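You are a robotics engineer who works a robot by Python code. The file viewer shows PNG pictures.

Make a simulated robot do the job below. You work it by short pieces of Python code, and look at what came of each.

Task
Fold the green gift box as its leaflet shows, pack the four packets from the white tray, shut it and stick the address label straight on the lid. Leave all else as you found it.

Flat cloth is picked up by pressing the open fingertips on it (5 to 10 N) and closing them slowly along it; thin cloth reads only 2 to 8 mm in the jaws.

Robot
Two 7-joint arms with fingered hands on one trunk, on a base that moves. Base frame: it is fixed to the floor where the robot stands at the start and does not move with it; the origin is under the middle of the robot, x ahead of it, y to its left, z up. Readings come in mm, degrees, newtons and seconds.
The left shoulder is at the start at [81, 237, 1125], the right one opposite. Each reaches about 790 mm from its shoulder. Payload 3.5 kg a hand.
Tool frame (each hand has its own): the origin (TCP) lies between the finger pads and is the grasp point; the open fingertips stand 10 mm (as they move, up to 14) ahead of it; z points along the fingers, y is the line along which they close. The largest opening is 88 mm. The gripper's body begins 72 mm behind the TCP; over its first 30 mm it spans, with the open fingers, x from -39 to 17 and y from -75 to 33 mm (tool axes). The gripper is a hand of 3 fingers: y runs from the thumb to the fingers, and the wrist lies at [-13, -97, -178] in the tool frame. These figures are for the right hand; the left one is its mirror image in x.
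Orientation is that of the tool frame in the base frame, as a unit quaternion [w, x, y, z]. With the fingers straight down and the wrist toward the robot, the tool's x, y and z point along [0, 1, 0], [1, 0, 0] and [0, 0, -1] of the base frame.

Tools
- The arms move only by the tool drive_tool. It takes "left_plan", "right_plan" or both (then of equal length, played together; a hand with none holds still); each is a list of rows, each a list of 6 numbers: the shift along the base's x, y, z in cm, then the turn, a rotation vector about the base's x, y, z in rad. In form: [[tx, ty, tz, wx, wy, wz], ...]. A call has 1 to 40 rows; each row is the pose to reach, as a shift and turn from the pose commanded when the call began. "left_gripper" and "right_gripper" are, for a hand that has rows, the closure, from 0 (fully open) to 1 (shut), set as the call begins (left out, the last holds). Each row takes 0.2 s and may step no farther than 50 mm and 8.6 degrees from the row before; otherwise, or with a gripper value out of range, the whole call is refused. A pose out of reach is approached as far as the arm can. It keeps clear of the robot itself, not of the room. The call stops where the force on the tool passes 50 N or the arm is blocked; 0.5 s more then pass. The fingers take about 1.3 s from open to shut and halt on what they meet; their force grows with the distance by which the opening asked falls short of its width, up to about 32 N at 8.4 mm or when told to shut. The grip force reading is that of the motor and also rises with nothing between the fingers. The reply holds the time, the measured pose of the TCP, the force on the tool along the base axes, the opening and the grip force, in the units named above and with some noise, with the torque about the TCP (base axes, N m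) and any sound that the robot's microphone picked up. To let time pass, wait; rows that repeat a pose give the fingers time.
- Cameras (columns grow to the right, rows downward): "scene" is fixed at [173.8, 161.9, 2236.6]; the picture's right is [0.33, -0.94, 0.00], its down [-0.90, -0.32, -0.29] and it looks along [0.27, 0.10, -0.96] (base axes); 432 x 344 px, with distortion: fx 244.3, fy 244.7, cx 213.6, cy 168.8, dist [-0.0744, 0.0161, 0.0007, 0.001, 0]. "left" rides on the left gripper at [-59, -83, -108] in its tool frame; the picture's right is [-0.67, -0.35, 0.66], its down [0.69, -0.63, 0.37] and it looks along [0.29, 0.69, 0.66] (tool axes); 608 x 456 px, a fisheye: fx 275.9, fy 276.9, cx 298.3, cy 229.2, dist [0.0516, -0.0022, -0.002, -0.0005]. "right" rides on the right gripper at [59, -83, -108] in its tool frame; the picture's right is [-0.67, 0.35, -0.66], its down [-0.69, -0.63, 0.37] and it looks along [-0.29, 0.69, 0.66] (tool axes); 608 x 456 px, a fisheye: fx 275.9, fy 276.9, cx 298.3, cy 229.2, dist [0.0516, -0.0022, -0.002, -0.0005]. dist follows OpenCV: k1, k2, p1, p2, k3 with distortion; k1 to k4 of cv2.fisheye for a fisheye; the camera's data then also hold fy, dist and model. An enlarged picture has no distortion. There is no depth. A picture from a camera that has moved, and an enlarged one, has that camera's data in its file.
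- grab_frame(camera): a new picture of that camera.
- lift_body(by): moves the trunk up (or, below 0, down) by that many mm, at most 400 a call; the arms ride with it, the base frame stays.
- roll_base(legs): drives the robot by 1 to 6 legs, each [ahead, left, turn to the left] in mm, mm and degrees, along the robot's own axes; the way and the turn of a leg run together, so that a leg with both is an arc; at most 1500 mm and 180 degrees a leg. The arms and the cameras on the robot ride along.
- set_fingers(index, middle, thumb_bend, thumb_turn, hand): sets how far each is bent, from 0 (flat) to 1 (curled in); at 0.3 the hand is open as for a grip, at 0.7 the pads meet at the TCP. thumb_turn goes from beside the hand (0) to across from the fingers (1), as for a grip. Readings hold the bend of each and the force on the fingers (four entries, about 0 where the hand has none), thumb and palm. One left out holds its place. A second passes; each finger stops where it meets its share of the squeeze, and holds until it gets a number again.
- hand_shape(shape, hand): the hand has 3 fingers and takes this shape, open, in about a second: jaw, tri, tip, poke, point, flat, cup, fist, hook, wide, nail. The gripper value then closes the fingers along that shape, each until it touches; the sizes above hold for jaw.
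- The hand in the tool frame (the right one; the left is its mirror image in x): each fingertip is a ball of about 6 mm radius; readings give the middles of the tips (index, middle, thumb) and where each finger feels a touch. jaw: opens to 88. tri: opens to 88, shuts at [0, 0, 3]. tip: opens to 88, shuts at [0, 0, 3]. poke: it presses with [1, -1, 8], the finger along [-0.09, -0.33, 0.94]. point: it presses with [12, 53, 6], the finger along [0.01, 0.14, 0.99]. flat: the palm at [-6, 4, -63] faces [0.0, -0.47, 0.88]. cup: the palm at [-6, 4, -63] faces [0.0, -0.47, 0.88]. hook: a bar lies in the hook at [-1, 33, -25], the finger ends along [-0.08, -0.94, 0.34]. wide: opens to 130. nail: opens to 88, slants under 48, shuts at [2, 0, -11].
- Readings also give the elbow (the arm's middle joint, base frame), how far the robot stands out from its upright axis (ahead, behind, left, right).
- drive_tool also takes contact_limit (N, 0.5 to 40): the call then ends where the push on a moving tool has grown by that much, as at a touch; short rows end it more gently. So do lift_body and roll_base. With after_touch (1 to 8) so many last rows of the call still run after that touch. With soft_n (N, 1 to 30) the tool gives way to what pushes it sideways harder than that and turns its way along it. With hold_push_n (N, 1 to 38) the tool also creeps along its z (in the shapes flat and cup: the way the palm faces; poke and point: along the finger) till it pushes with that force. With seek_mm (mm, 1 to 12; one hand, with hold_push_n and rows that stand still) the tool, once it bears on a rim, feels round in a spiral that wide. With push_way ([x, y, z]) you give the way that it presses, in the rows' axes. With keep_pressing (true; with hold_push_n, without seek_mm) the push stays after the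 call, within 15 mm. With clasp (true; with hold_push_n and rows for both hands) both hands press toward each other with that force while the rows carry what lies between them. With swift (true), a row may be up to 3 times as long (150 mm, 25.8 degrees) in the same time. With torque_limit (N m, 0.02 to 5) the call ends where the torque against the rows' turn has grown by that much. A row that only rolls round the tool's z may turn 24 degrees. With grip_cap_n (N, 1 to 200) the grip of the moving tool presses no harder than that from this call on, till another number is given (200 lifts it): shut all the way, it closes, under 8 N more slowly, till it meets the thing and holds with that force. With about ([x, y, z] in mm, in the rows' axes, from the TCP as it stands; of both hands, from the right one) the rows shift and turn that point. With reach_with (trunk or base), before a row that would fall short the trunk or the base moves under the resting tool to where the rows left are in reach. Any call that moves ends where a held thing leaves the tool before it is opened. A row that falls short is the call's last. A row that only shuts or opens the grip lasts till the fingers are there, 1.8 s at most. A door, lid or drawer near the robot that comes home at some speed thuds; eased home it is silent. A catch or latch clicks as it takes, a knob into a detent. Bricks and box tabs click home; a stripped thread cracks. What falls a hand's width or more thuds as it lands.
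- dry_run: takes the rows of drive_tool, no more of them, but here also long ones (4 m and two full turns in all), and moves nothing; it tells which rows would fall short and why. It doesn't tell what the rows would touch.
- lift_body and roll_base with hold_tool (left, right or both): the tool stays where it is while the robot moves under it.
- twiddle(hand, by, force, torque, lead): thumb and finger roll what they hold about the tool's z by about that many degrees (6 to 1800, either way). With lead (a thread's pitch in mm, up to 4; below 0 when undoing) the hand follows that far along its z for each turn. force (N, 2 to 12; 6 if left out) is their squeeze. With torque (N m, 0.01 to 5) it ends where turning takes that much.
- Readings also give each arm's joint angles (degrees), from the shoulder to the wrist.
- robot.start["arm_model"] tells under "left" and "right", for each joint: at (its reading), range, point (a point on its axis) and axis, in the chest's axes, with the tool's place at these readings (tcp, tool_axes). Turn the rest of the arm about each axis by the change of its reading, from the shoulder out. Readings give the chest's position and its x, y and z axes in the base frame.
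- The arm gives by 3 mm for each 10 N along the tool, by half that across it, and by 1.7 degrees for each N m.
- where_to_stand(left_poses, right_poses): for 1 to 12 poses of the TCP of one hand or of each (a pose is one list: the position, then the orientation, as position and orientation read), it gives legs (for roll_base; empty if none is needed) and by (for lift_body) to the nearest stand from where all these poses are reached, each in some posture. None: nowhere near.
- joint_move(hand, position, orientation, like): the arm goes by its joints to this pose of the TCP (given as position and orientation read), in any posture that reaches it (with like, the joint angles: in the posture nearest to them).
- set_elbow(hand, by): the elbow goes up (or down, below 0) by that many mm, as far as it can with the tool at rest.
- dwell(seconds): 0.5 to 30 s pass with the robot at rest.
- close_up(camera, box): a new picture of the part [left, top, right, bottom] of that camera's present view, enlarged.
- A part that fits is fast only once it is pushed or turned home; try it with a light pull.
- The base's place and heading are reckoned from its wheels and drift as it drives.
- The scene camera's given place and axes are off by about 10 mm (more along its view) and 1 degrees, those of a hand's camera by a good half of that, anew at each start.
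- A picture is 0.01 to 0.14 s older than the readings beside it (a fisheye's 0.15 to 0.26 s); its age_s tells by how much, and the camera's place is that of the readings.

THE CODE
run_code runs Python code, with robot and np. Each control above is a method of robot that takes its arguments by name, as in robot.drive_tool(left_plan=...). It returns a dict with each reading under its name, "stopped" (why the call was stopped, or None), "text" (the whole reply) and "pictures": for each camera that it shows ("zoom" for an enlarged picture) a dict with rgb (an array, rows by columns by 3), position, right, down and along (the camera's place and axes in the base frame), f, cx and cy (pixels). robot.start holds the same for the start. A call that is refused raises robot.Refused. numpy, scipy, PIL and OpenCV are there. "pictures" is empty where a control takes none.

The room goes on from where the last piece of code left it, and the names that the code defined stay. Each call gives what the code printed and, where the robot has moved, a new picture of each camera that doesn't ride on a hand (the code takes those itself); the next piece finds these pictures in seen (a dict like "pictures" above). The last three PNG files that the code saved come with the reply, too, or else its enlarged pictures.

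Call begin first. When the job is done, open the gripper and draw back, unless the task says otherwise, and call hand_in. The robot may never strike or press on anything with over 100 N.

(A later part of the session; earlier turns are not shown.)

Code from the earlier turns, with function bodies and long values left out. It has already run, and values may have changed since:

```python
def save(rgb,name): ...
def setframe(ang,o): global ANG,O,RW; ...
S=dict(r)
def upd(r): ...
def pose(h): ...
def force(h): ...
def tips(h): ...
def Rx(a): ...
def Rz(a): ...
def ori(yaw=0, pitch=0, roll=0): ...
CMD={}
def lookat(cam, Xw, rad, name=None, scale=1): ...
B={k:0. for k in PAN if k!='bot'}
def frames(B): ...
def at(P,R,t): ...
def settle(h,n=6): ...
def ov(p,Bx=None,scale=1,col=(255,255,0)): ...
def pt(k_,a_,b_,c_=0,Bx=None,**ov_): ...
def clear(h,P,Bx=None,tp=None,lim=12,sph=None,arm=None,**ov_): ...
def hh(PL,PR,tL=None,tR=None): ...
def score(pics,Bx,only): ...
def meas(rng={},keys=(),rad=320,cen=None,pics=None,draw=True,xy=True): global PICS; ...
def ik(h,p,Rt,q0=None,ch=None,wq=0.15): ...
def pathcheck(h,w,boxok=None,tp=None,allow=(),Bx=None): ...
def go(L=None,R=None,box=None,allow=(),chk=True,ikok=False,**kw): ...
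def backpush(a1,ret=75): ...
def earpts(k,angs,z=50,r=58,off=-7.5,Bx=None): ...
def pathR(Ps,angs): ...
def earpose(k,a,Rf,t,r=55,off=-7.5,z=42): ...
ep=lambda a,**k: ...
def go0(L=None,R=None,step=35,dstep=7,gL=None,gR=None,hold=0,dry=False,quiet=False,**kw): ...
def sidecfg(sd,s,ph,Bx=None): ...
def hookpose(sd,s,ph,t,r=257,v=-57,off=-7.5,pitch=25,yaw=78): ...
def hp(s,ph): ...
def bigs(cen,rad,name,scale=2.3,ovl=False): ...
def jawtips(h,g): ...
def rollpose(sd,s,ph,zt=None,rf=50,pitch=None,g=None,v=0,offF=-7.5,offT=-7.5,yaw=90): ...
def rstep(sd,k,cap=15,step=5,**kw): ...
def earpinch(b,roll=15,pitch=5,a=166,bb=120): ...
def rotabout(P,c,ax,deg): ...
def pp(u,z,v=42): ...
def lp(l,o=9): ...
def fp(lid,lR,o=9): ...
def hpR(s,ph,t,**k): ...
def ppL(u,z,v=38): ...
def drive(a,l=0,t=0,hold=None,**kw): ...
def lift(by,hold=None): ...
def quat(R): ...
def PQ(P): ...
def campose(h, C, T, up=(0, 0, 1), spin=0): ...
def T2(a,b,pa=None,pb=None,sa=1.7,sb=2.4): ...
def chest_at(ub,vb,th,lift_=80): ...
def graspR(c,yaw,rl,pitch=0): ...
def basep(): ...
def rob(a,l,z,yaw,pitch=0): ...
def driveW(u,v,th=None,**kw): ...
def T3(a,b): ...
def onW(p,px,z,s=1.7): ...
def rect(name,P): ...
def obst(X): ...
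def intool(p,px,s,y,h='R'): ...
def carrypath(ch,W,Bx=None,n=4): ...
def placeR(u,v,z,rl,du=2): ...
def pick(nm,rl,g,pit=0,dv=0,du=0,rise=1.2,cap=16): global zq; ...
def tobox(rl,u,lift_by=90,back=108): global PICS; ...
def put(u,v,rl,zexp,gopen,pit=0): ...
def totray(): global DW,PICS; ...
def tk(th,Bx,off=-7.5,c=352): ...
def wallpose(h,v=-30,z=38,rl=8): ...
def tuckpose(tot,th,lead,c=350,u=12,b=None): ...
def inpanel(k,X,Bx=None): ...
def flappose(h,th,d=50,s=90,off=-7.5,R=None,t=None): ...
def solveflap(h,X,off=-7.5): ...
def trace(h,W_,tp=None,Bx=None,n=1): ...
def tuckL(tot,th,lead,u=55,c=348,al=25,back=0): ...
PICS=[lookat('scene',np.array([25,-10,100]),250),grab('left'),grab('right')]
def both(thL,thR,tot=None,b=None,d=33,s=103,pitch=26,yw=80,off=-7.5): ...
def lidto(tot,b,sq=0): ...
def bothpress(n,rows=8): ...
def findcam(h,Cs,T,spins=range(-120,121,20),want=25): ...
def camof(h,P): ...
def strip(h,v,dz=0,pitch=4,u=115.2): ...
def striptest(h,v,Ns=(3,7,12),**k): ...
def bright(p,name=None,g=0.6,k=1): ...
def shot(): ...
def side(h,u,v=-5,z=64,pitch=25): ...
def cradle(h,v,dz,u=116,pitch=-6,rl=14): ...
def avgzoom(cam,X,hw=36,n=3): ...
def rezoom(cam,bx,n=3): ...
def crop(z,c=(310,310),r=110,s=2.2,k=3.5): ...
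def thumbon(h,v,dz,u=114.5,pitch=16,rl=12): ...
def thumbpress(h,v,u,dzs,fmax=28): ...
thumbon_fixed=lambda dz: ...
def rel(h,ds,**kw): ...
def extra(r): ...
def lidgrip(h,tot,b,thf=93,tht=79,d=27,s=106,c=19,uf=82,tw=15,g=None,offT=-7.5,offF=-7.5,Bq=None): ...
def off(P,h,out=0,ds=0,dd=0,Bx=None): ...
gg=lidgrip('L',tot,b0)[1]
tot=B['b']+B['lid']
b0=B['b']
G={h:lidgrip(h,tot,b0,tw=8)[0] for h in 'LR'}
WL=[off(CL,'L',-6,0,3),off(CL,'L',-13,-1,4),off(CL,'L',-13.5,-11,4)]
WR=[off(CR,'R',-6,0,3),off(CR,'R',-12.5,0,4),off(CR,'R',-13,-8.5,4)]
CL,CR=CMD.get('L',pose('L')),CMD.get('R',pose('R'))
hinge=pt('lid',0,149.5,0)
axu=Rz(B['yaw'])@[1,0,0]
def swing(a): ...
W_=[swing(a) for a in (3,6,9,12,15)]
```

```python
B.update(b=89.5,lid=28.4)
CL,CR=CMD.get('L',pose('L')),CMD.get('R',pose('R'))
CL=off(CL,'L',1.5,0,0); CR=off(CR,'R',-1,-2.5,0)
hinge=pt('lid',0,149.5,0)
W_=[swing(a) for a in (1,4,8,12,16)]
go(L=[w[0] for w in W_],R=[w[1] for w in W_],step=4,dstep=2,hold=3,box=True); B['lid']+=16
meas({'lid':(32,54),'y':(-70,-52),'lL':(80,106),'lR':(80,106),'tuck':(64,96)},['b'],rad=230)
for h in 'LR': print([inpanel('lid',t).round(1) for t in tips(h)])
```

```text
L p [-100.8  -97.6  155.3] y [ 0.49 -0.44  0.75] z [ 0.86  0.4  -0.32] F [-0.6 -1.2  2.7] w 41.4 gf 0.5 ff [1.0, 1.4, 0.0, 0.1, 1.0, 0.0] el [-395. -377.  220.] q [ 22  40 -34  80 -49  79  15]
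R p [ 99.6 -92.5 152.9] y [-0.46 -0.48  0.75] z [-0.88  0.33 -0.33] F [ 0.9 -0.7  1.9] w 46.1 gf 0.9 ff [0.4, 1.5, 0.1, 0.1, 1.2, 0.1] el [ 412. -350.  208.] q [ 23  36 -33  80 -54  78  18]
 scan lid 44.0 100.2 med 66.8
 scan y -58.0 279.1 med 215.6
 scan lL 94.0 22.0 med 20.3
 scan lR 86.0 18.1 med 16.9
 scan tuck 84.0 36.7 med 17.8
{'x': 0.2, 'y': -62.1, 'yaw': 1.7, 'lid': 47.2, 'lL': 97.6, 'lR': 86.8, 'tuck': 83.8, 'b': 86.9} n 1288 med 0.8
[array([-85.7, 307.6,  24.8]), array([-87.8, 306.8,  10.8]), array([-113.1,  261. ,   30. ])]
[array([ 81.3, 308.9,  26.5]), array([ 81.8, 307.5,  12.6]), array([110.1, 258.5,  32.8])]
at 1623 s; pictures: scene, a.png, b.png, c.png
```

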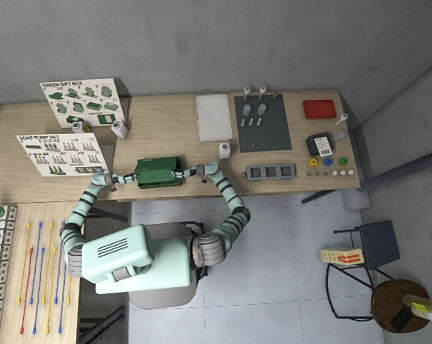

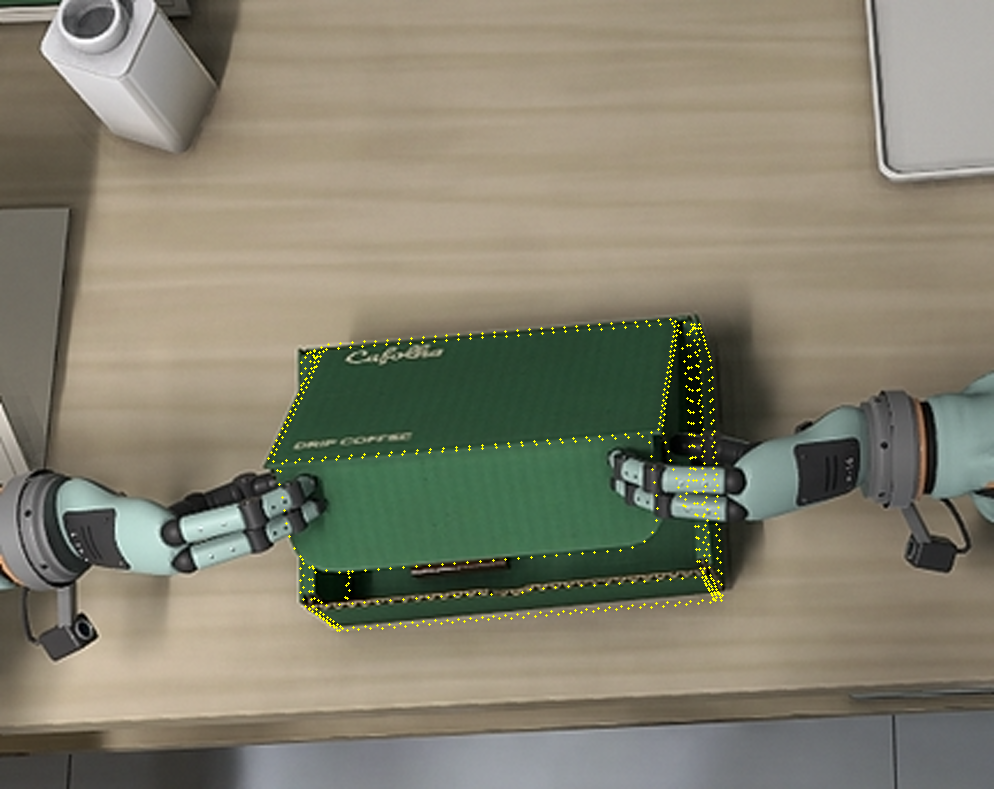

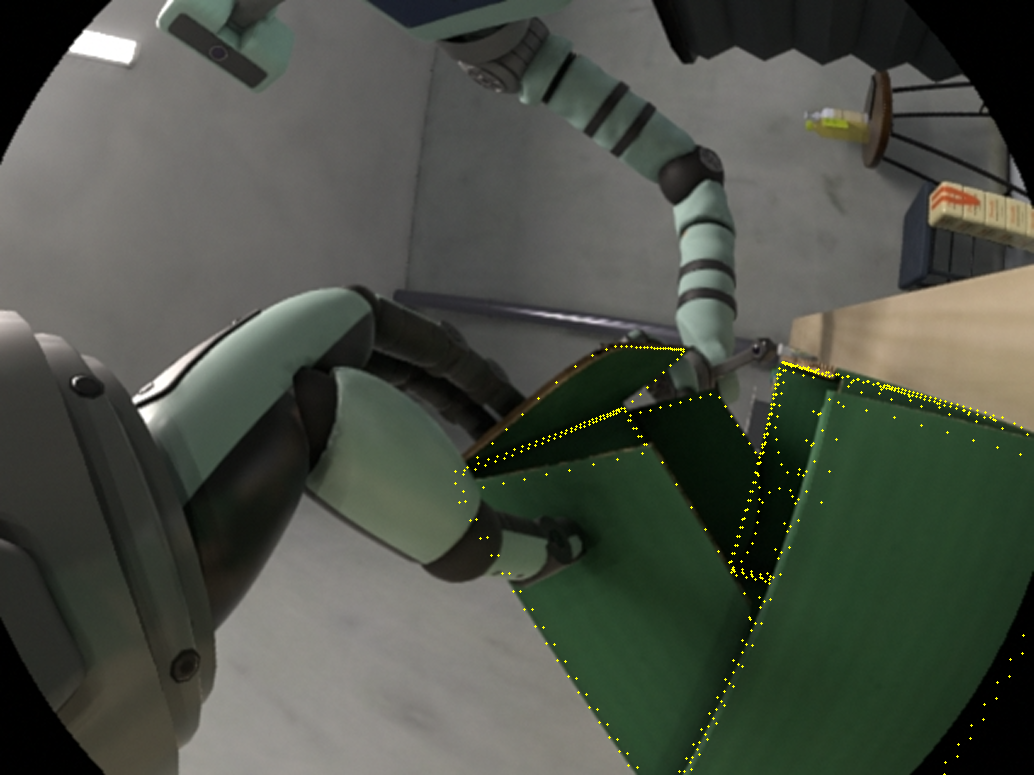

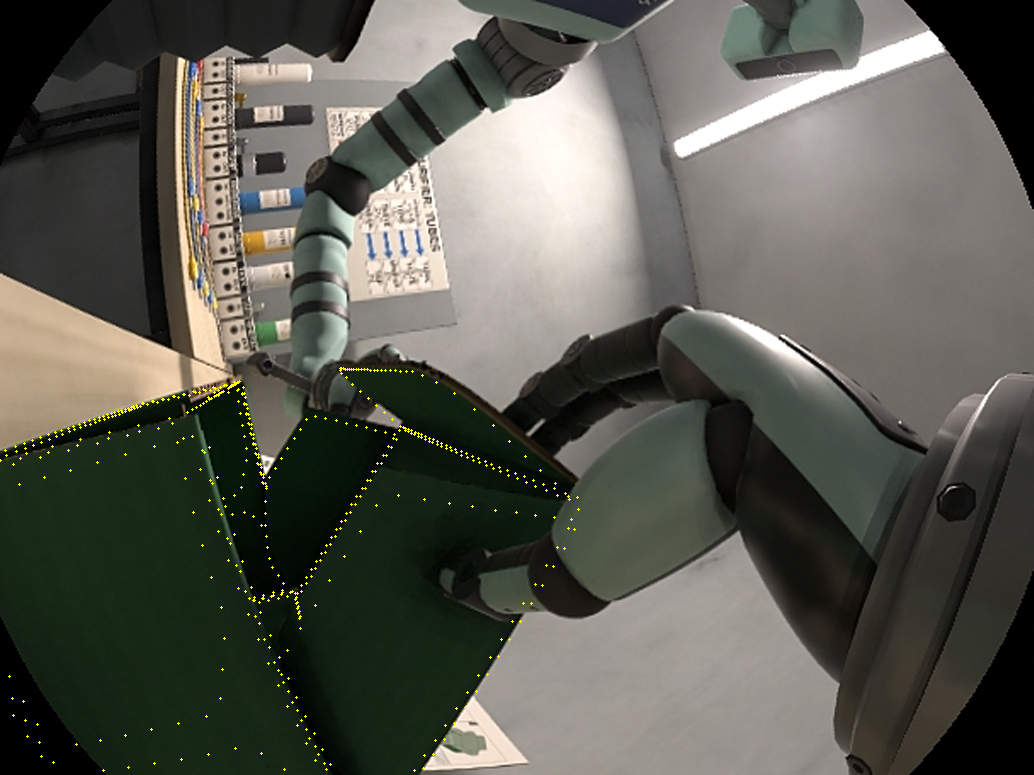

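```python
B.update(b=88.5,lid=45.6,y=-61)
CL,CR=CMD.get('L',pose('L')),CMD.get('R',pose('R'))
CR=off(CR,'R',1.0,0,0)
hinge=pt('lid',0,149.5,0)
W_=[swing(a) for a in (4,8,12,15)]
go(L=[w[0] for w in W_],R=[w[1] for w in W_],step=4,dstep=2,hold=3,box=True); B['lid']+=15
meas({'lid':(48,68),'y':(-70,-52),'tuck':(64,96)},['b','f'],rad=230)
for h in 'LR': print([inpanel('lid',t).round(1) for t in tips(h)])
```

```text
L p [ -99.2 -113.4  122. ] y [ 0.5  -0.62  0.6 ] z [ 0.85  0.47 -0.21] F [-1.3 -1.   1.9] w 41.2 gf 0.9 ff [1.0, 1.3, 0.0, 0.0, 1.4, 0.0] el [-384. -391.  211.] q [ 20  38 -35  77 -54  86  -6]
R p [ 102.4 -107.3  120.2] y [-0.45 -0.66  0.6 ] z [-0.89  0.4  -0.22] F [ 0.8 -1.   0.3] w 47.1 gf 0.1 ff [0.2, 0.7, 0.0, 0.0, 1.3, 0.1] el [ 408. -360.  199.] q [ 21  34 -34  76 -58  85  -4]
 scan lid 62.0 87.0 med 59.6
 scan y -56.0 225.2 med 185.2
 scan tuck 82.0 36.5 med 23.0
{'x': 0.9, 'y': -58.2, 'yaw': 1.6, 'lid': 63.0, 'tuck': 80.7, 'b': 86.9, 'f': 88.8} n 1008 med 0.75
[array([-85.1, 309.6,  25.3]), array([-87.2, 308.7,  11.3]), array([-112.5,  263.3,   30.2])]
[array([ 83.8, 311.1,  25.9]), array([ 84.8, 308.8,  13.3]), array([112.5, 258.9,  32.1])]
at 1626 s; pictures: scene, a.png, b.png, c.png
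```

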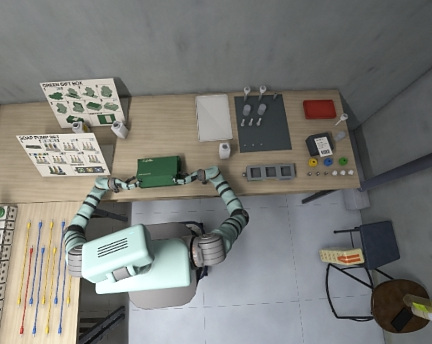

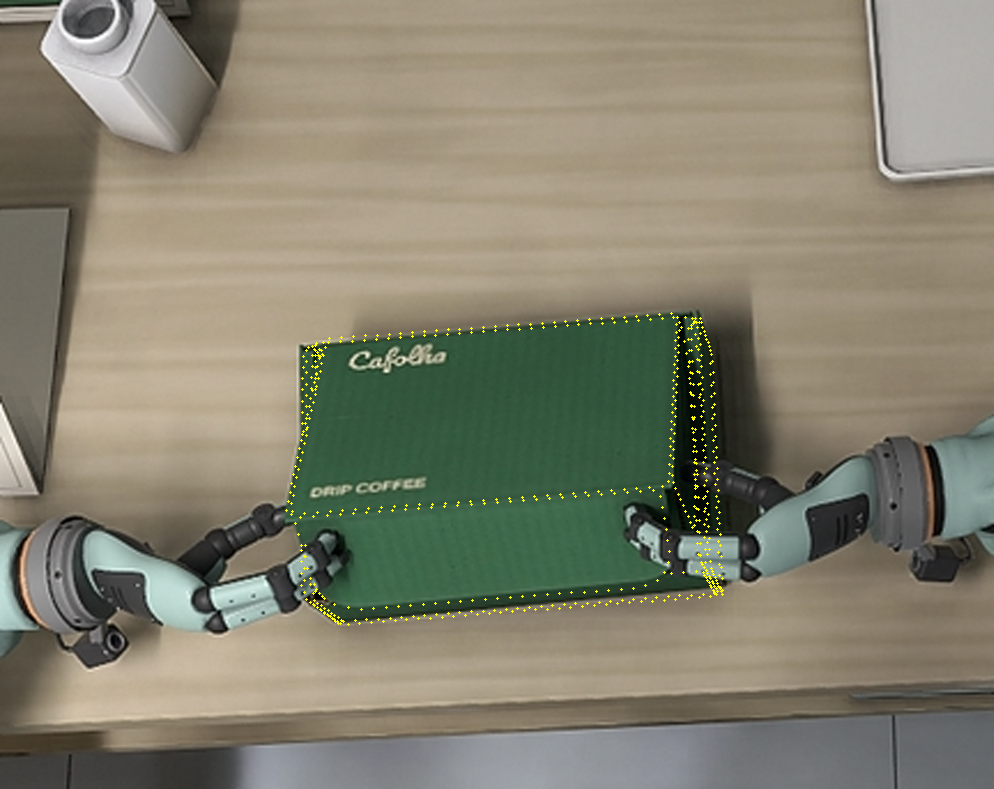

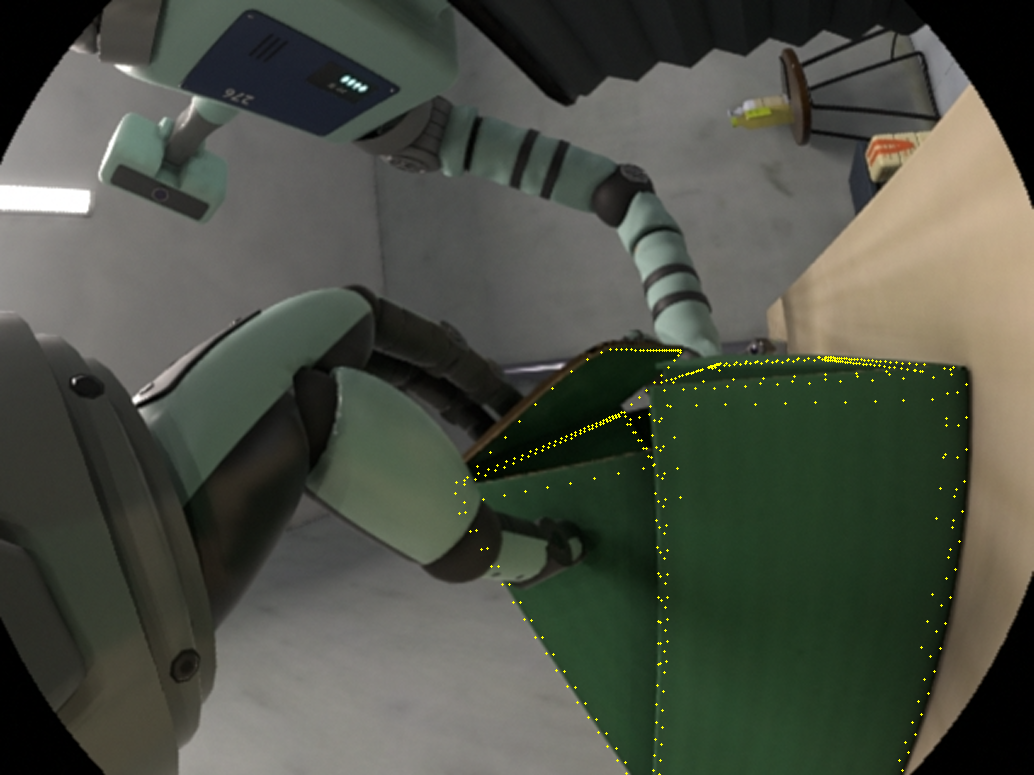

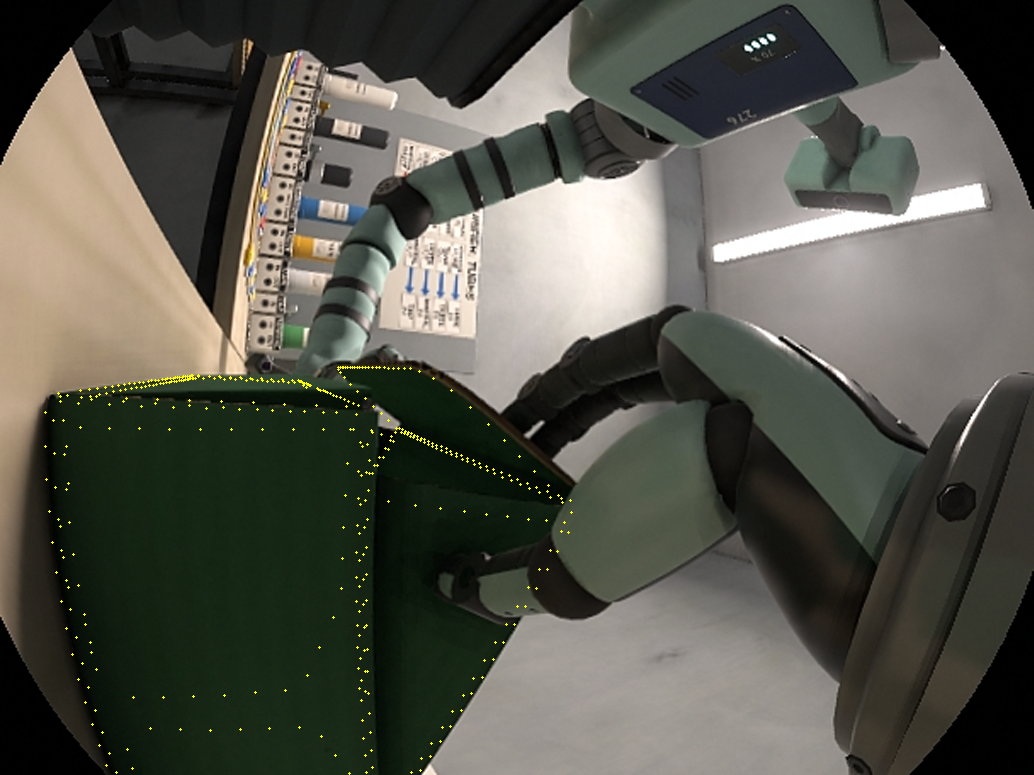

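```python
B.update(lL=88,lR=88)
upd(robot.dwell(seconds=3))
CL,CR=CMD.get('L',pose('L')),CMD.get('R',pose('R'))
def swoff(a,out,ds): 
    return rotabout(off(CL,'L',out,ds),hinge,axu,a),rotabout(off(CR,'R',out,ds),hinge,axu,a)
W_=[swoff(*k) for k in ((0,9,1),(-5,9,3),(-10,9,7),(-14,9,16),(-16,30,24),(-18,75,30))]
B['lid']-=16; B['tuck']=71
go(L=[w[0] for w in W_],R=[w[1] for w in W_],step=5,dstep=2.5,hold=3,box=True)
meas({'lid':(30,64),'y':(-68,-50),'tuck':(60,90)},['b','f'],rad=230); print({k:round(v,1) for k,v in B.items()})
```

```text
> stopped in row 4 (left hand): the held thing left the tool; the commanded pose is now the measured one
L p [-176.3 -117.5  180.7] y [ 0.49 -0.41  0.77] z [ 0.86  0.38 -0.34] F [ 0.1 -0.1  0.6] w 49.6 gf 0.0 ff [0.0, 0.1, 0.0, 0.0, 0.0, 0.0] el [-433. -409.  250.] q [ 18  51 -30  84 -45  86  16]
R p [ 176.9 -105.9  182.6] y [-0.46 -0.44  0.78] z [-0.89  0.31 -0.34] F [ 0.3 -0.   0.2] w 50.8 gf 0.1 ff [0.1, 0.1, 0.0, 0.0, 0.1, 0.0] el [ 470. -377.  234.] q [ 18  47 -28  86 -49  84  20]
 scan lid 54.0 100.0 med 38.7
 scan y -54.0 276.9 med 223.1
 scan tuck 60.0 21.0 med 15.7
{'x': 1.1, 'y': -54.1, 'yaw': 1.8, 'lid': 53.8, 'tuck': 70.1, 'b': 88.2, 'f': 88.3} n 1283 med 0.8
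{'f': 88.3, 'b': 88.2, 'eFR': 89.4, 'eFL': 96.2, 'eBR': 89.3, 'eBL': 95.1, 'lid': 53.8, 'lR': 88, 'lL': 88, 'tuck': 70.1, 'sR': 89.2, 'tR': 85, 'iR': 95, 'sL': 89.5, 'tL': 85, 'iL': 95, 'x': 1.1, 'y': -54.1, 'yaw': 1.8, 'z': 0, 'rx': 0, 'ry': 0.0}
at 1636 s; pictures: scene, a.png, b.png, c.png
```

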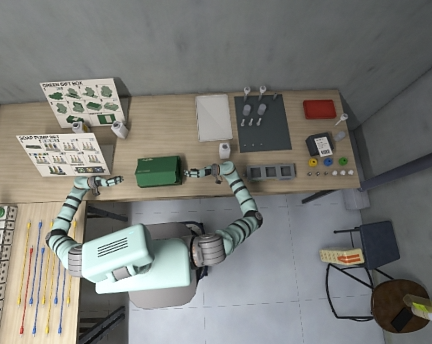

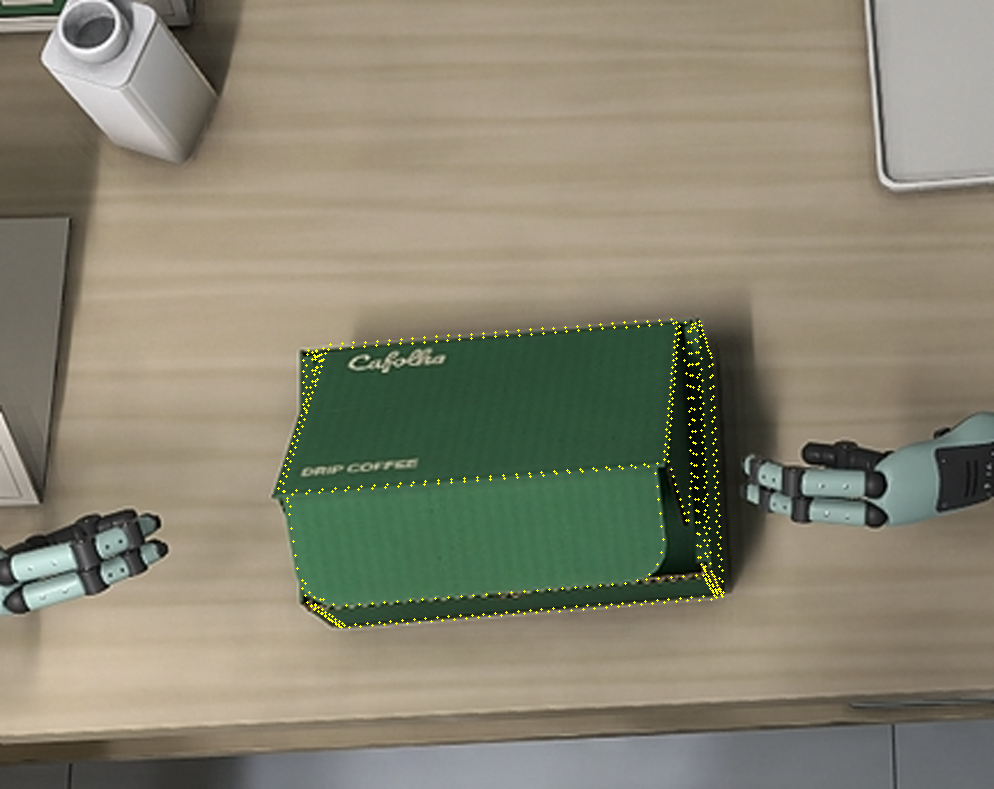

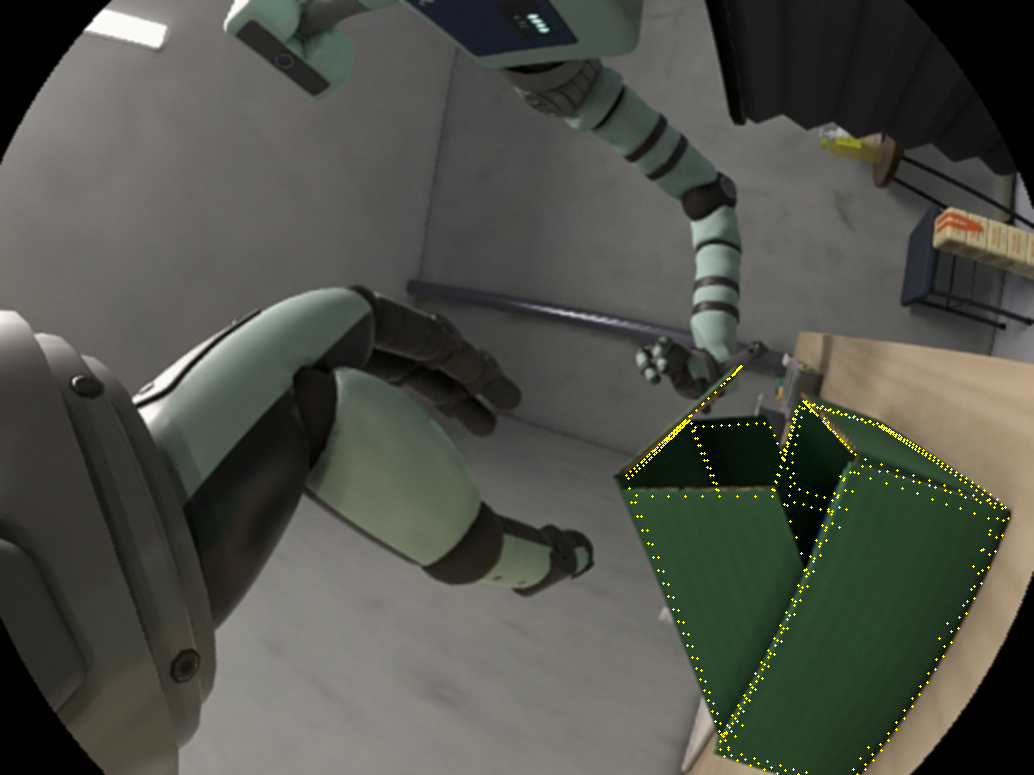

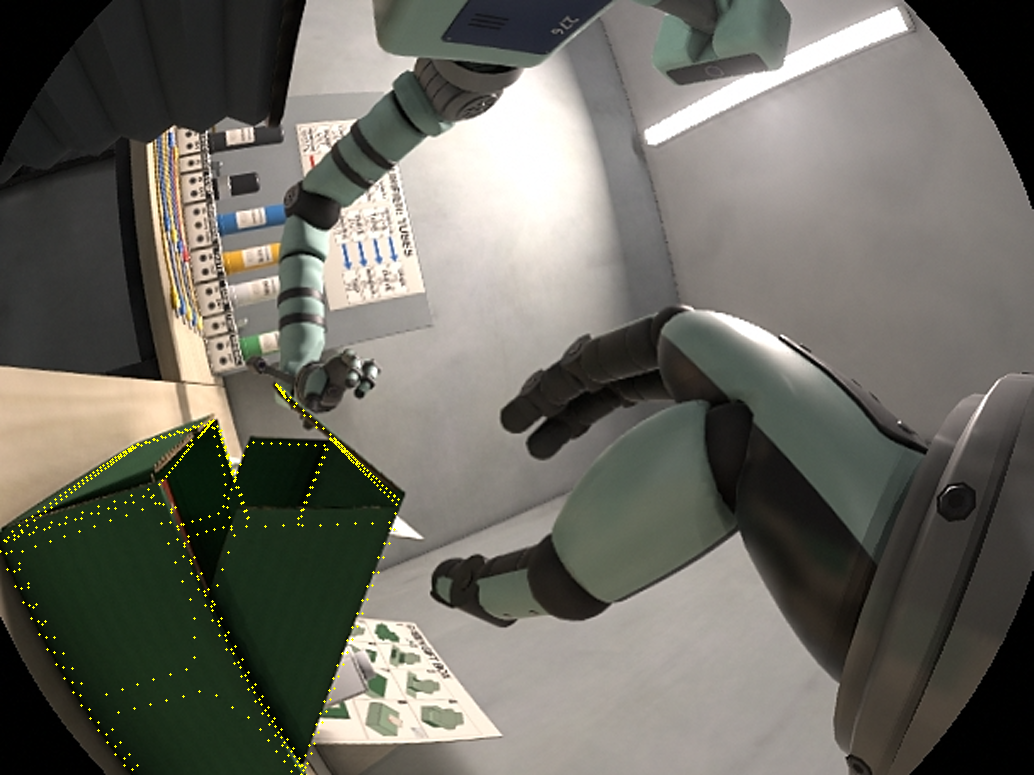

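```python
def backstop(gap=1.0,z=52,u=0,g=0.3,dy=3.0,pitch=4,rl=0):
    tp=jawtips('L',g); R=Rz(B['yaw'])@Rx(rl)@ori(-90+dy,pitch); t=(tp[0]+tp[2])/2
    return at(pt('bot',u,78+6.8+gap,z-1.5),R,t)
for dy in (-4,0,4):
    P=backstop(dy=dy); tp=jawtips('L',0.3); q,e,er,J=ik('L',*P,[45,52,-60,80,-80,56,95]); print(dy,[inpanel('bot',P[0]+P[1]@t).round(1) for t in tp],q.round(),round(e),clear('L',P,tp=tp,arm=J,lim=22))
def tuckpush(tot,th,b=88,c=40,u=0,pitch=28,yaw=0,g=0.45,off_=-8.5,tp=None):
    Bx={**B,'b':b,'lid':tot-b,'tuck':th}; tp=jawtips('R',g) if tp is None else tp
    return at(pt('tuck',u,299.5+c,off_,Bx=Bx),ori(B['yaw']+yaw,pitch),tp[2]),Bx
for g,pitch in ((0.4,28),(0.4,36),(0.5,36),(0.5,44)):
  q=None; print(g,pitch)
  for tot,th in ((142,70),(145,88),(148,105),(160,105)):
    P,Bx=tuckpush(tot,th,g=g,pitch=pitch); tp=jawtips('R',g); q,e,er,J=ik('R',*P,q)
    print('  ',tot,th,inpanel('lid',P[0]+P[1]@tp[0],Bx).round(1),q.round(),round(e),clear('R',P,Bx=Bx,tp=tp,arm=J,lim=9),hh(backstop(),P,tL=jawtips('L',0.3),tR=tp)[0])
```

```text
-4 [array([36.6, 80.7, 52.6]), array([37.6, 94.7, 52.3]), array([-36.6,  90.9,  48.4])] [ 71.   5. -67.  12. -80.  76.  66.] 1 {'b:ix': -6, 'b:ixT': -6, 'lid:ix': -6, 'lid:ixT': -1, 'b:th': 2, 'lid:th': 2, 'b:thT': 4, 'lid:thT': 6, 'b:mid': 8, 'b:midT': 8, 'lid:mid': 9, 'lid:midT': 10, 'lid:thb': 14, 'b:thb': 17}
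0 [array([36.8, 83.3, 52.6]), array([36.9, 97.3, 52.3]), array([-36.8,  88.3,  48.4])] [ 68.  12. -66.  26. -83.  69.  79.] 0 {'b:ix': -3, 'b:ixT': -3, 'lid:ix': -3, 'b:th': -1, 'lid:th': -1, 'lid:ixT': 0, 'b:thT': 1, 'lid:thT': 4, 'b:mid': 11, 'b:midT': 11, 'lid:mid': 12, 'lid:midT': 13, 'lid:thb': 13, 'b:thb': 17, 'lid:cam': 18, 'lL:cam': 18}
4 [array([36.9, 85.9, 52.6]), array([36. , 99.8, 52.3]), array([-36.9,  85.7,  48.4])] [ 66.  15. -67.  35. -84.  64.  88.] 0 {'b:th': -3, 'lid:th': -3, 'b:thT': -1, 'b:ix': 0, 'b:ixT': 0, 'lid:ix': 0, 'lid:ixT': 2, 'lid:thT': 2, 'lid:thb': 12, 'b:mid': 14, 'b:midT': 14, 'lid:cam': 14, 'lid:mid': 15, 'b:thb': 16, 'lid:midT': 16, 'lL:cam': 16}
0.4 28
   142 70 [ -5.  293.8 -24.4] [ -5. -22. -37. 115. -29. -70.  41.] 0 {'tuck:thT': 1} 77
   145 88 [ -5.  278.9 -17.9] [ -6. -20. -36. 112. -30. -67.  43.] 0 {'tuck:thT': 1} 74
   148 105 [ -5.  263.9 -15.1] [ -5. -19. -35. 110. -31. -64.  45.] 0 {'tuck:thT': 1, 'lid:midT': 7, 'lid:ixT': 8} 71
   160 105 [ -5.  253.   -6.9] [ -6. -17. -36. 106. -35. -60.  49.] 0 {'lid:ixT': -1, 'lid:midT': -1, 'tuck:thT': 1} 77
0.4 36
   142 70 [ -5.  302.3 -27.7] [-12. -22. -39. 115. -41. -55.  40.] 0 {'tuck:thT': 1} 80
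   145 88 [ -5.  287.2 -21.6] [-12. -21. -38. 112. -43. -52.  43.] 0 {'tuck:thT': 1} 76
   148 105 [ -5.  272.  -19.2] [-11. -20. -36. 109. -44. -49.  45.] 0 {'tuck:thT': 1} 73
   160 105 [ -5.  260.1 -12.6] [-12. -18. -36. 105. -50. -45.  51.] 0 {'tuck:thT': 1, 'lid:ixT': 5, 'lid:midT': 5} 79
0.5 36
   142 70 [ -5.  304.6 -19.4] [-13. -22. -39. 115. -41. -54.  40.] 0 {'tuck:thT': 1} 83
   145 88 [ -5.  290.1 -13.4] [-13. -21. -38. 112. -43. -51.  43.] 0 {'tuck:thT': 1, 'lid:ixT': 6, 'lid:midT': 6, 'tuck:ixT': 9, 'tuck:midT': 9} 79
   148 105 [ -5.  275.3 -11.2] [-12. -20. -36. 109. -45. -48.  45.] 0 {'tuck:thT': 1, 'lid:ixT': 4, 'lid:midT': 4} 76
   160 105 [ -5.  264.9  -5.4] [-13. -18. -36. 105. -51. -44.  51.] 0 {'lid:ixT': -2, 'lid:midT': -2, 'tuck:thT': 1} 82
0.5 44
   142 70 [ -5.  312.3 -21.1] [-19. -22. -40. 114. -56. -39.  45.] 0 {'tuck:thT': 1} 86
   145 88 [ -5.  297.6 -15.6] [-18. -21. -38. 111. -60. -36.  49.] 0 {'tuck:thT': 1, 'lid:ixT': 8, 'lid:midT': 8, 'tuck:ixT': 8, 'tuck:midT': 8} 82
   148 105 [ -5.  282.7 -13.7] [-17. -21. -36. 107. -63. -34.  52.] 0 {'tuck:thT': 1, 'lid:ixT': 6, 'lid:midT': 6} 78
   160 105 [ -5.  271.7  -9.5] [-17. -19. -35. 103. -72. -32.  64.] 0 {'tuck:thT': 1, 'lid:ixT': 2, 'lid:midT': 2} 84
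at 1636 s; pictures: none, as the robot has not moved
```

```python
BS=lambda **k: backstop(dy=3.5,**k)
WL=[(np.array([-185,-60,200.]),ori(-86,20)),(np.array([-120,35,190.]),BS()[1]),(BS(gap=14)[0]+[0,0,80],BS()[1]),BS(gap=14)]
print(pathcheck('L',WL,None,tp=jawtips('L',0.3))[:2])
go(L=WL,gL=0.3,step=20,hold=2)
KT=dict(g=0.42,pitch=30,yaw=14,off_=-10)
tot=B['b']+B['lid']
Pa,_=tuckpush(tot,B['tuck'],**{**KT,'off_':-32})
WR=[(np.array([150,-160,215.]),ori(50,35)),Pa]
go(R=WR,gR=0.42,step=20,hold=2)
meas({},['b','lid','tuck','f'],rad=230)
print([inpanel('bot',t).round(1) for t in tips('L')],[inpanel('tuck',t).round(1) for t in tips('R')])
```

```text
({}, np.float64(0.2176034754995386))
L p [-3.6 47.  54.5] y [0.99 0.09 0.07] z [ 0.07  0.01 -1.  ] F [-0.6 -0.6  0.8] w 58.9 gf 0.1 ff [0.0, 0.2, 0.0, 0.0, 0.1, 0.0] el [-197. -207.  329.] q [ 69  12 -70  25 -78  66  81]
R p [  -2.  -117.   192.3] y [-0.24  0.83  0.5 ] z [-0.14  0.48 -0.87] F [ 0.  -0.2 -0.7] w 50.8 gf 0.1 ff [0.1, 0.0, 0.1, 0.0, 0.0, 0.0] el [ 337. -276.  225.] q [  41   25  -66  126   18 -107  103]
{'x': 0.3, 'y': -54.3, 'yaw': 2.0, 'b': 89.7, 'lid': 51.4, 'tuck': 69.9, 'f': 86.5} n 761 med 0.87
[array([35.6, 97.7, 52.1]), array([ 36.4, 111.7,  52.5]), array([-37.3,  99. ,  47.9])] [array([-15.3, 276.7, -29.4]), array([ -2.9, 275. , -27.7]), array([  3.3, 338. , -28.9])]
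at 1647 s; pictures: scene, a.png, b.png, c.png
```

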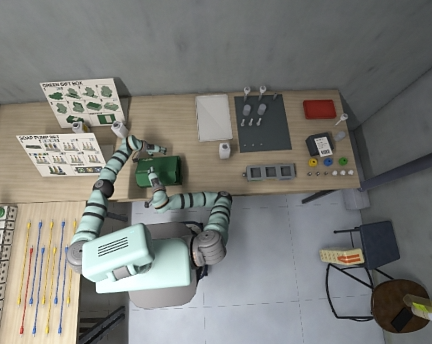

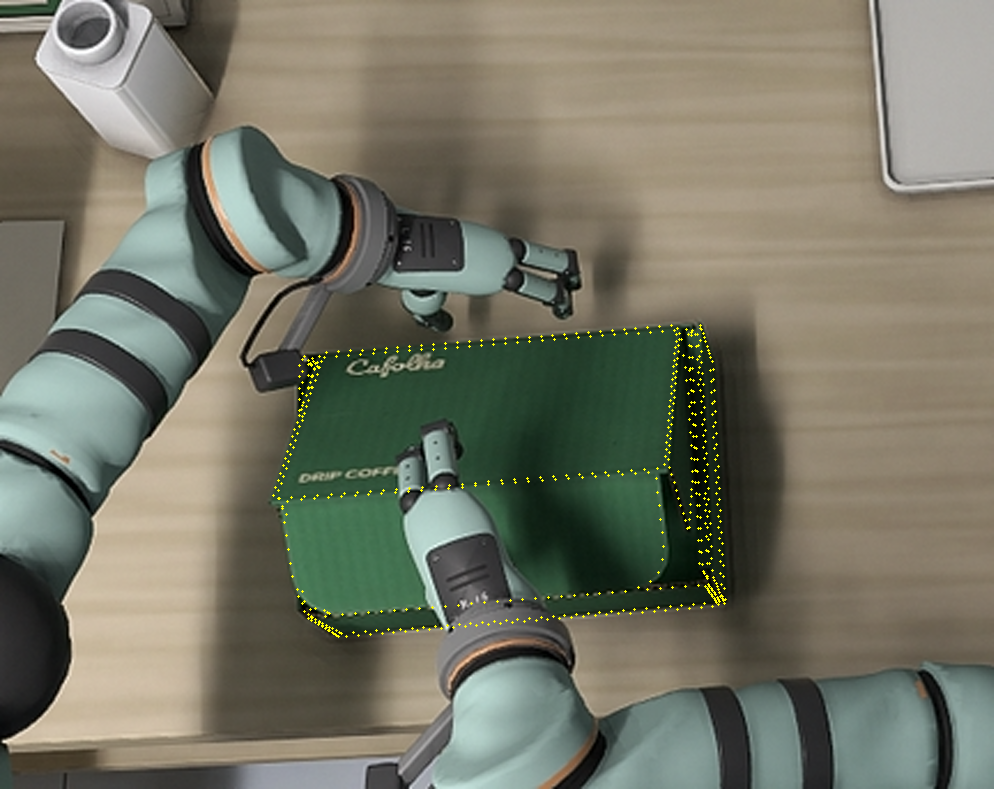

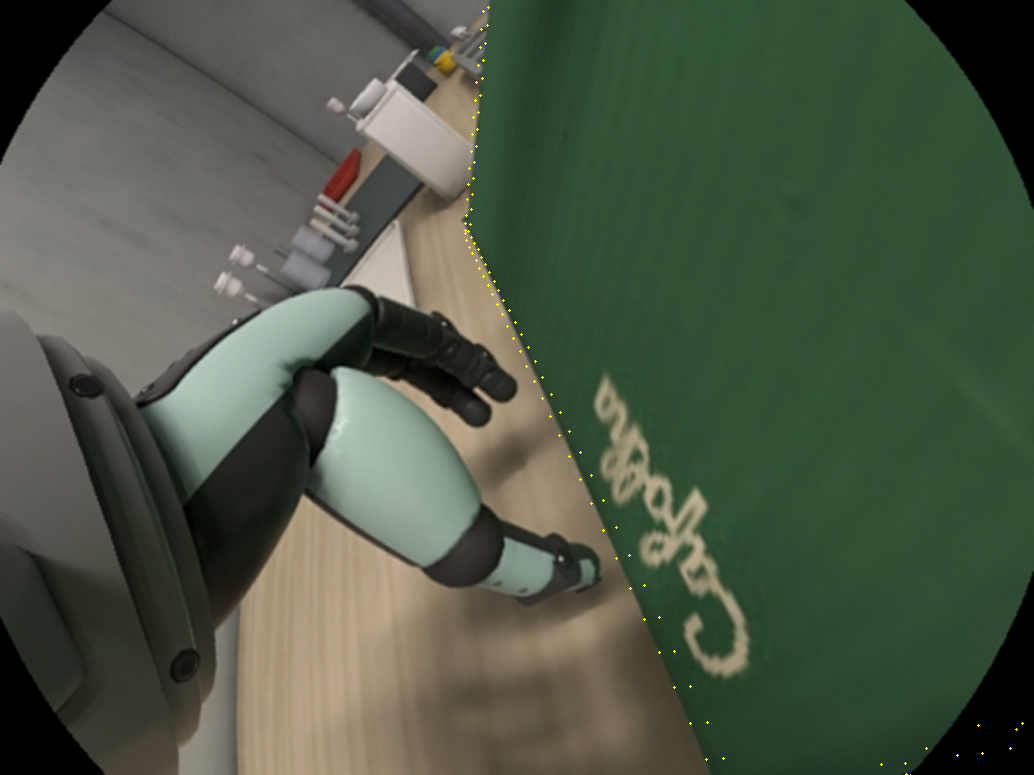

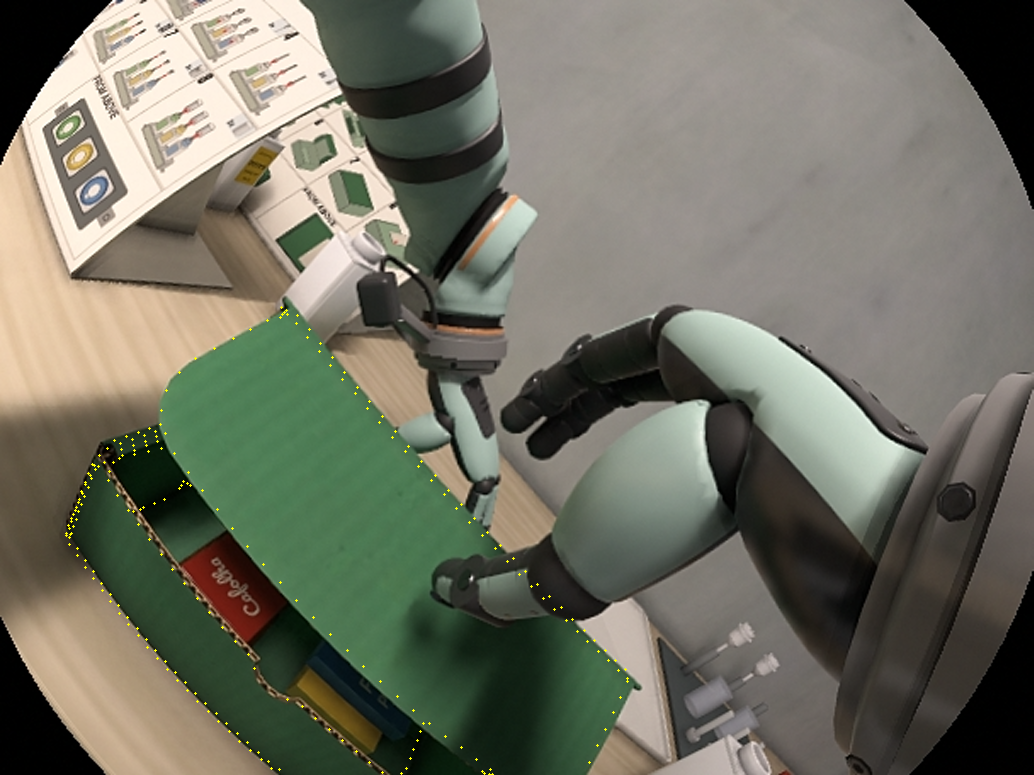

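```python
B.update(b=88.3,lid=53)
go(L=BS(gap=2.0),step=4,hold=2,box=['b','lid','lL'],quiet=True); print(force('L'),S['left_finger forces'])
tpR=np.array(S['right_fingertips'])
for tot,th,o in ((141.5,70,-14),(142,74,-10),(143.5,83,-10),(145,92,-10),(146,100,-9.5)):
    P,Bx=tuckpush(tot,th,tp=tpR,**{**KT,'off_':o}); r=go(R=P,step=4,hold=2,box=['tuck','lid'],quiet=True); B.update(Bx)
    print(tot,th,force('R'),S['right_finger forces'],force('L'),S['left_finger forces'])
meas({'y':(-60,-44,1),'lid':(50,66,1),'tuck':(80,110)},['b','f'],rad=200)
print([inpanel('tuck',t).round(1) for t in tips('R')],[inpanel('bot',t).round(1) for t in tips('L')])
```

```text
[-0.85  0.57 -0.6 ] [0.0, 0.0, 0.0, 0.0, 0.0, 0.0]
141.5 70 [-0.34 -0.29  0.  ] [0.1, 0.0, 0.1, 0.0, 0.0, 0.1] [0.58 0.08 0.5 ] [0.0, 0.0, 0.0, 0.0, 0.0, 0.1]
142 74 [0.47 0.35 0.3 ] [0.1, 0.0, 0.1, 0.0, 0.7, 0.0] [0.1 0.5 1.1] [0.1, 0.0, 0.0, 0.1, 0.0, 0.0]
143.5 83 [-0.15 -1.13  1.4 ] [0.1, 0.1, 0.0, 0.0, 1.6, 0.1] [0.6 0.4 0.7] [0.0, 0.1, 0.1, 0.0, 0.0, 0.0]
145 92 [-1.45 -1.67  1.3 ] [0.0, 0.0, 0.0, 0.1, 2.1, 0.0] [-0.88 -0.28 -0.5 ] [0.0, 0.0, 0.0, 0.0, 0.0, 0.0]
146 100 [-0.07 -2.25  1.3 ] [0.0, 0.0, 0.1, 0.0, 2.5, 0.1] [0.14 0.59 0.3 ] [0.0, 0.1, 0.1, 0.0, 0.5, 0.0]
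 scan y -52.0 160.8 med 131.8
 scan lid 61.0 60.9 med 44.2
 scan tuck 82.0 15.1 med 12.0
{'x': -0.2, 'y': -52.5, 'yaw': 1.8, 'lid': 57.0, 'tuck': 84.8, 'b': 89.3, 'f': 86.7} n 739 med 0.81
[array([-17.4, 280.4,  20.1]), array([ -5. , 279.4,  22.4]), array([  0.7, 339.6,  -0.7])] [array([34.4, 85.2, 53.3]), array([35.1, 99.3, 53.6]), array([-38.5,  86.3,  48.9])]
at 1654 s; pictures: scene, a.png, b.png, c.png
```

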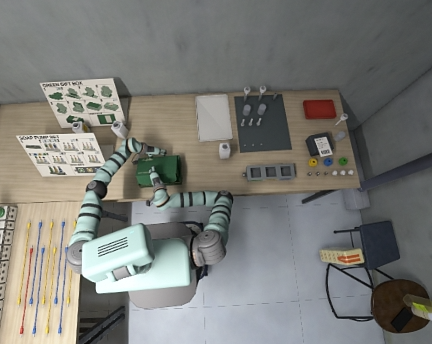

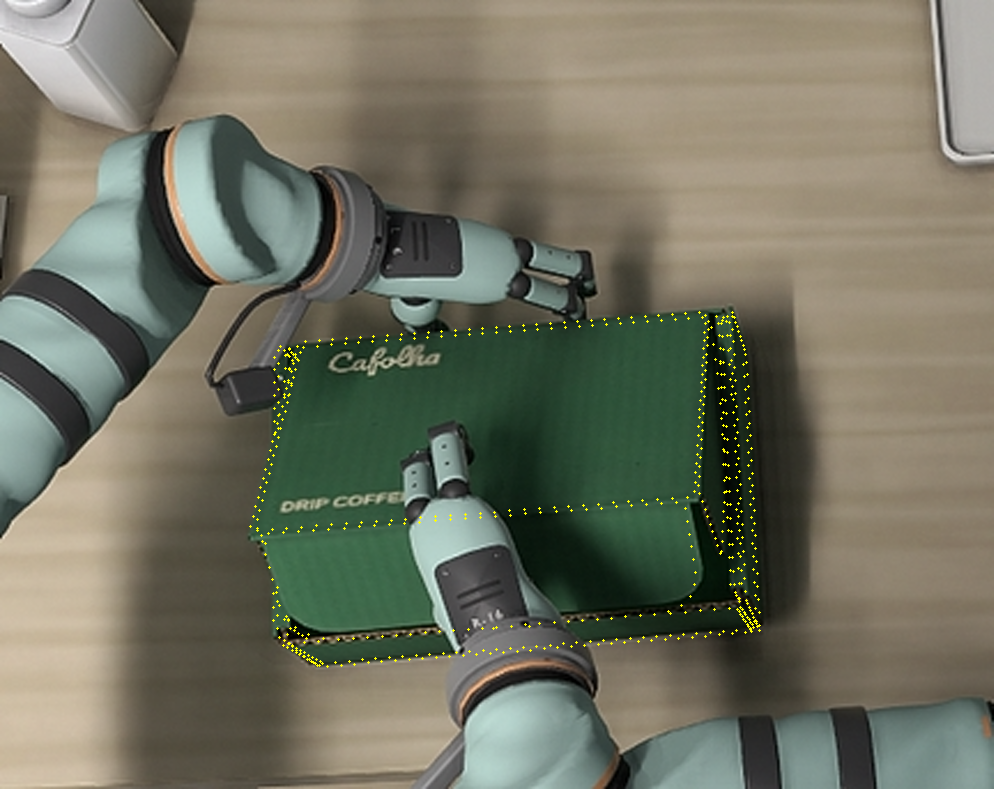

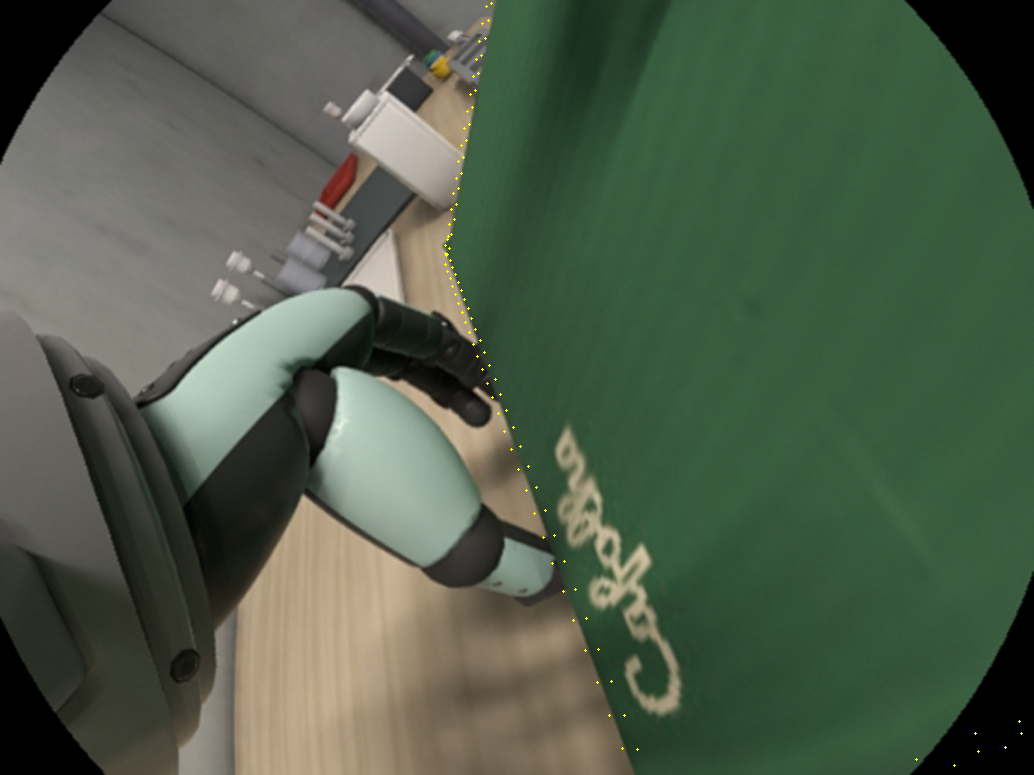

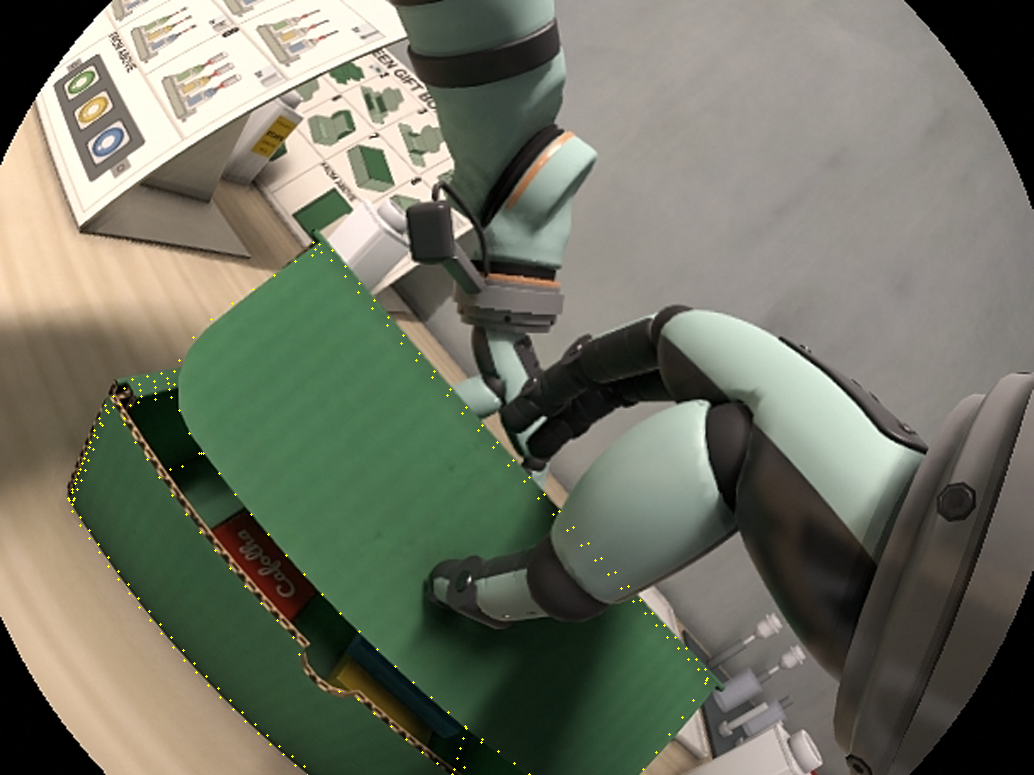

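```python
for th in (85,91,97,103):
    print(th,[round(score([p],{**B,'tuck':th},['tuck']),1) for p in PICS], inpanel('bot',pt('tuck',0,366,0,tuck=th)).round(1))
B['tuck']=97
z=lookat('right',pt('bot',-85,-70,100),55); save(ov(z,scale=1.5),'a.png')
z=lookat('scene',pt('bot',85,-65,100),70); save(ov(z,scale=2.2),'b.png')
z=lookat('right',pt('bot',70,-70,95),60); save(ov(z,scale=1.5),'c.png')
```

```text
85 [np.float32(7.7), np.float32(0.0), np.float32(15.3)] [  0.  -89.  104.2]
91 [np.float32(10.9), np.float32(0.0), np.float32(14.7)] [  0.  -83.4 100.2]
97 [np.float32(5.7), np.float32(0.0), np.float32(7.7)] [ -0.  -77.3  96.7]
103 [np.float32(6.1), np.float32(0.0), np.float32(7.2)] [ -0.  -70.9  93.9]
at 1654 s; pictures: a.png, b.png, c.png
```

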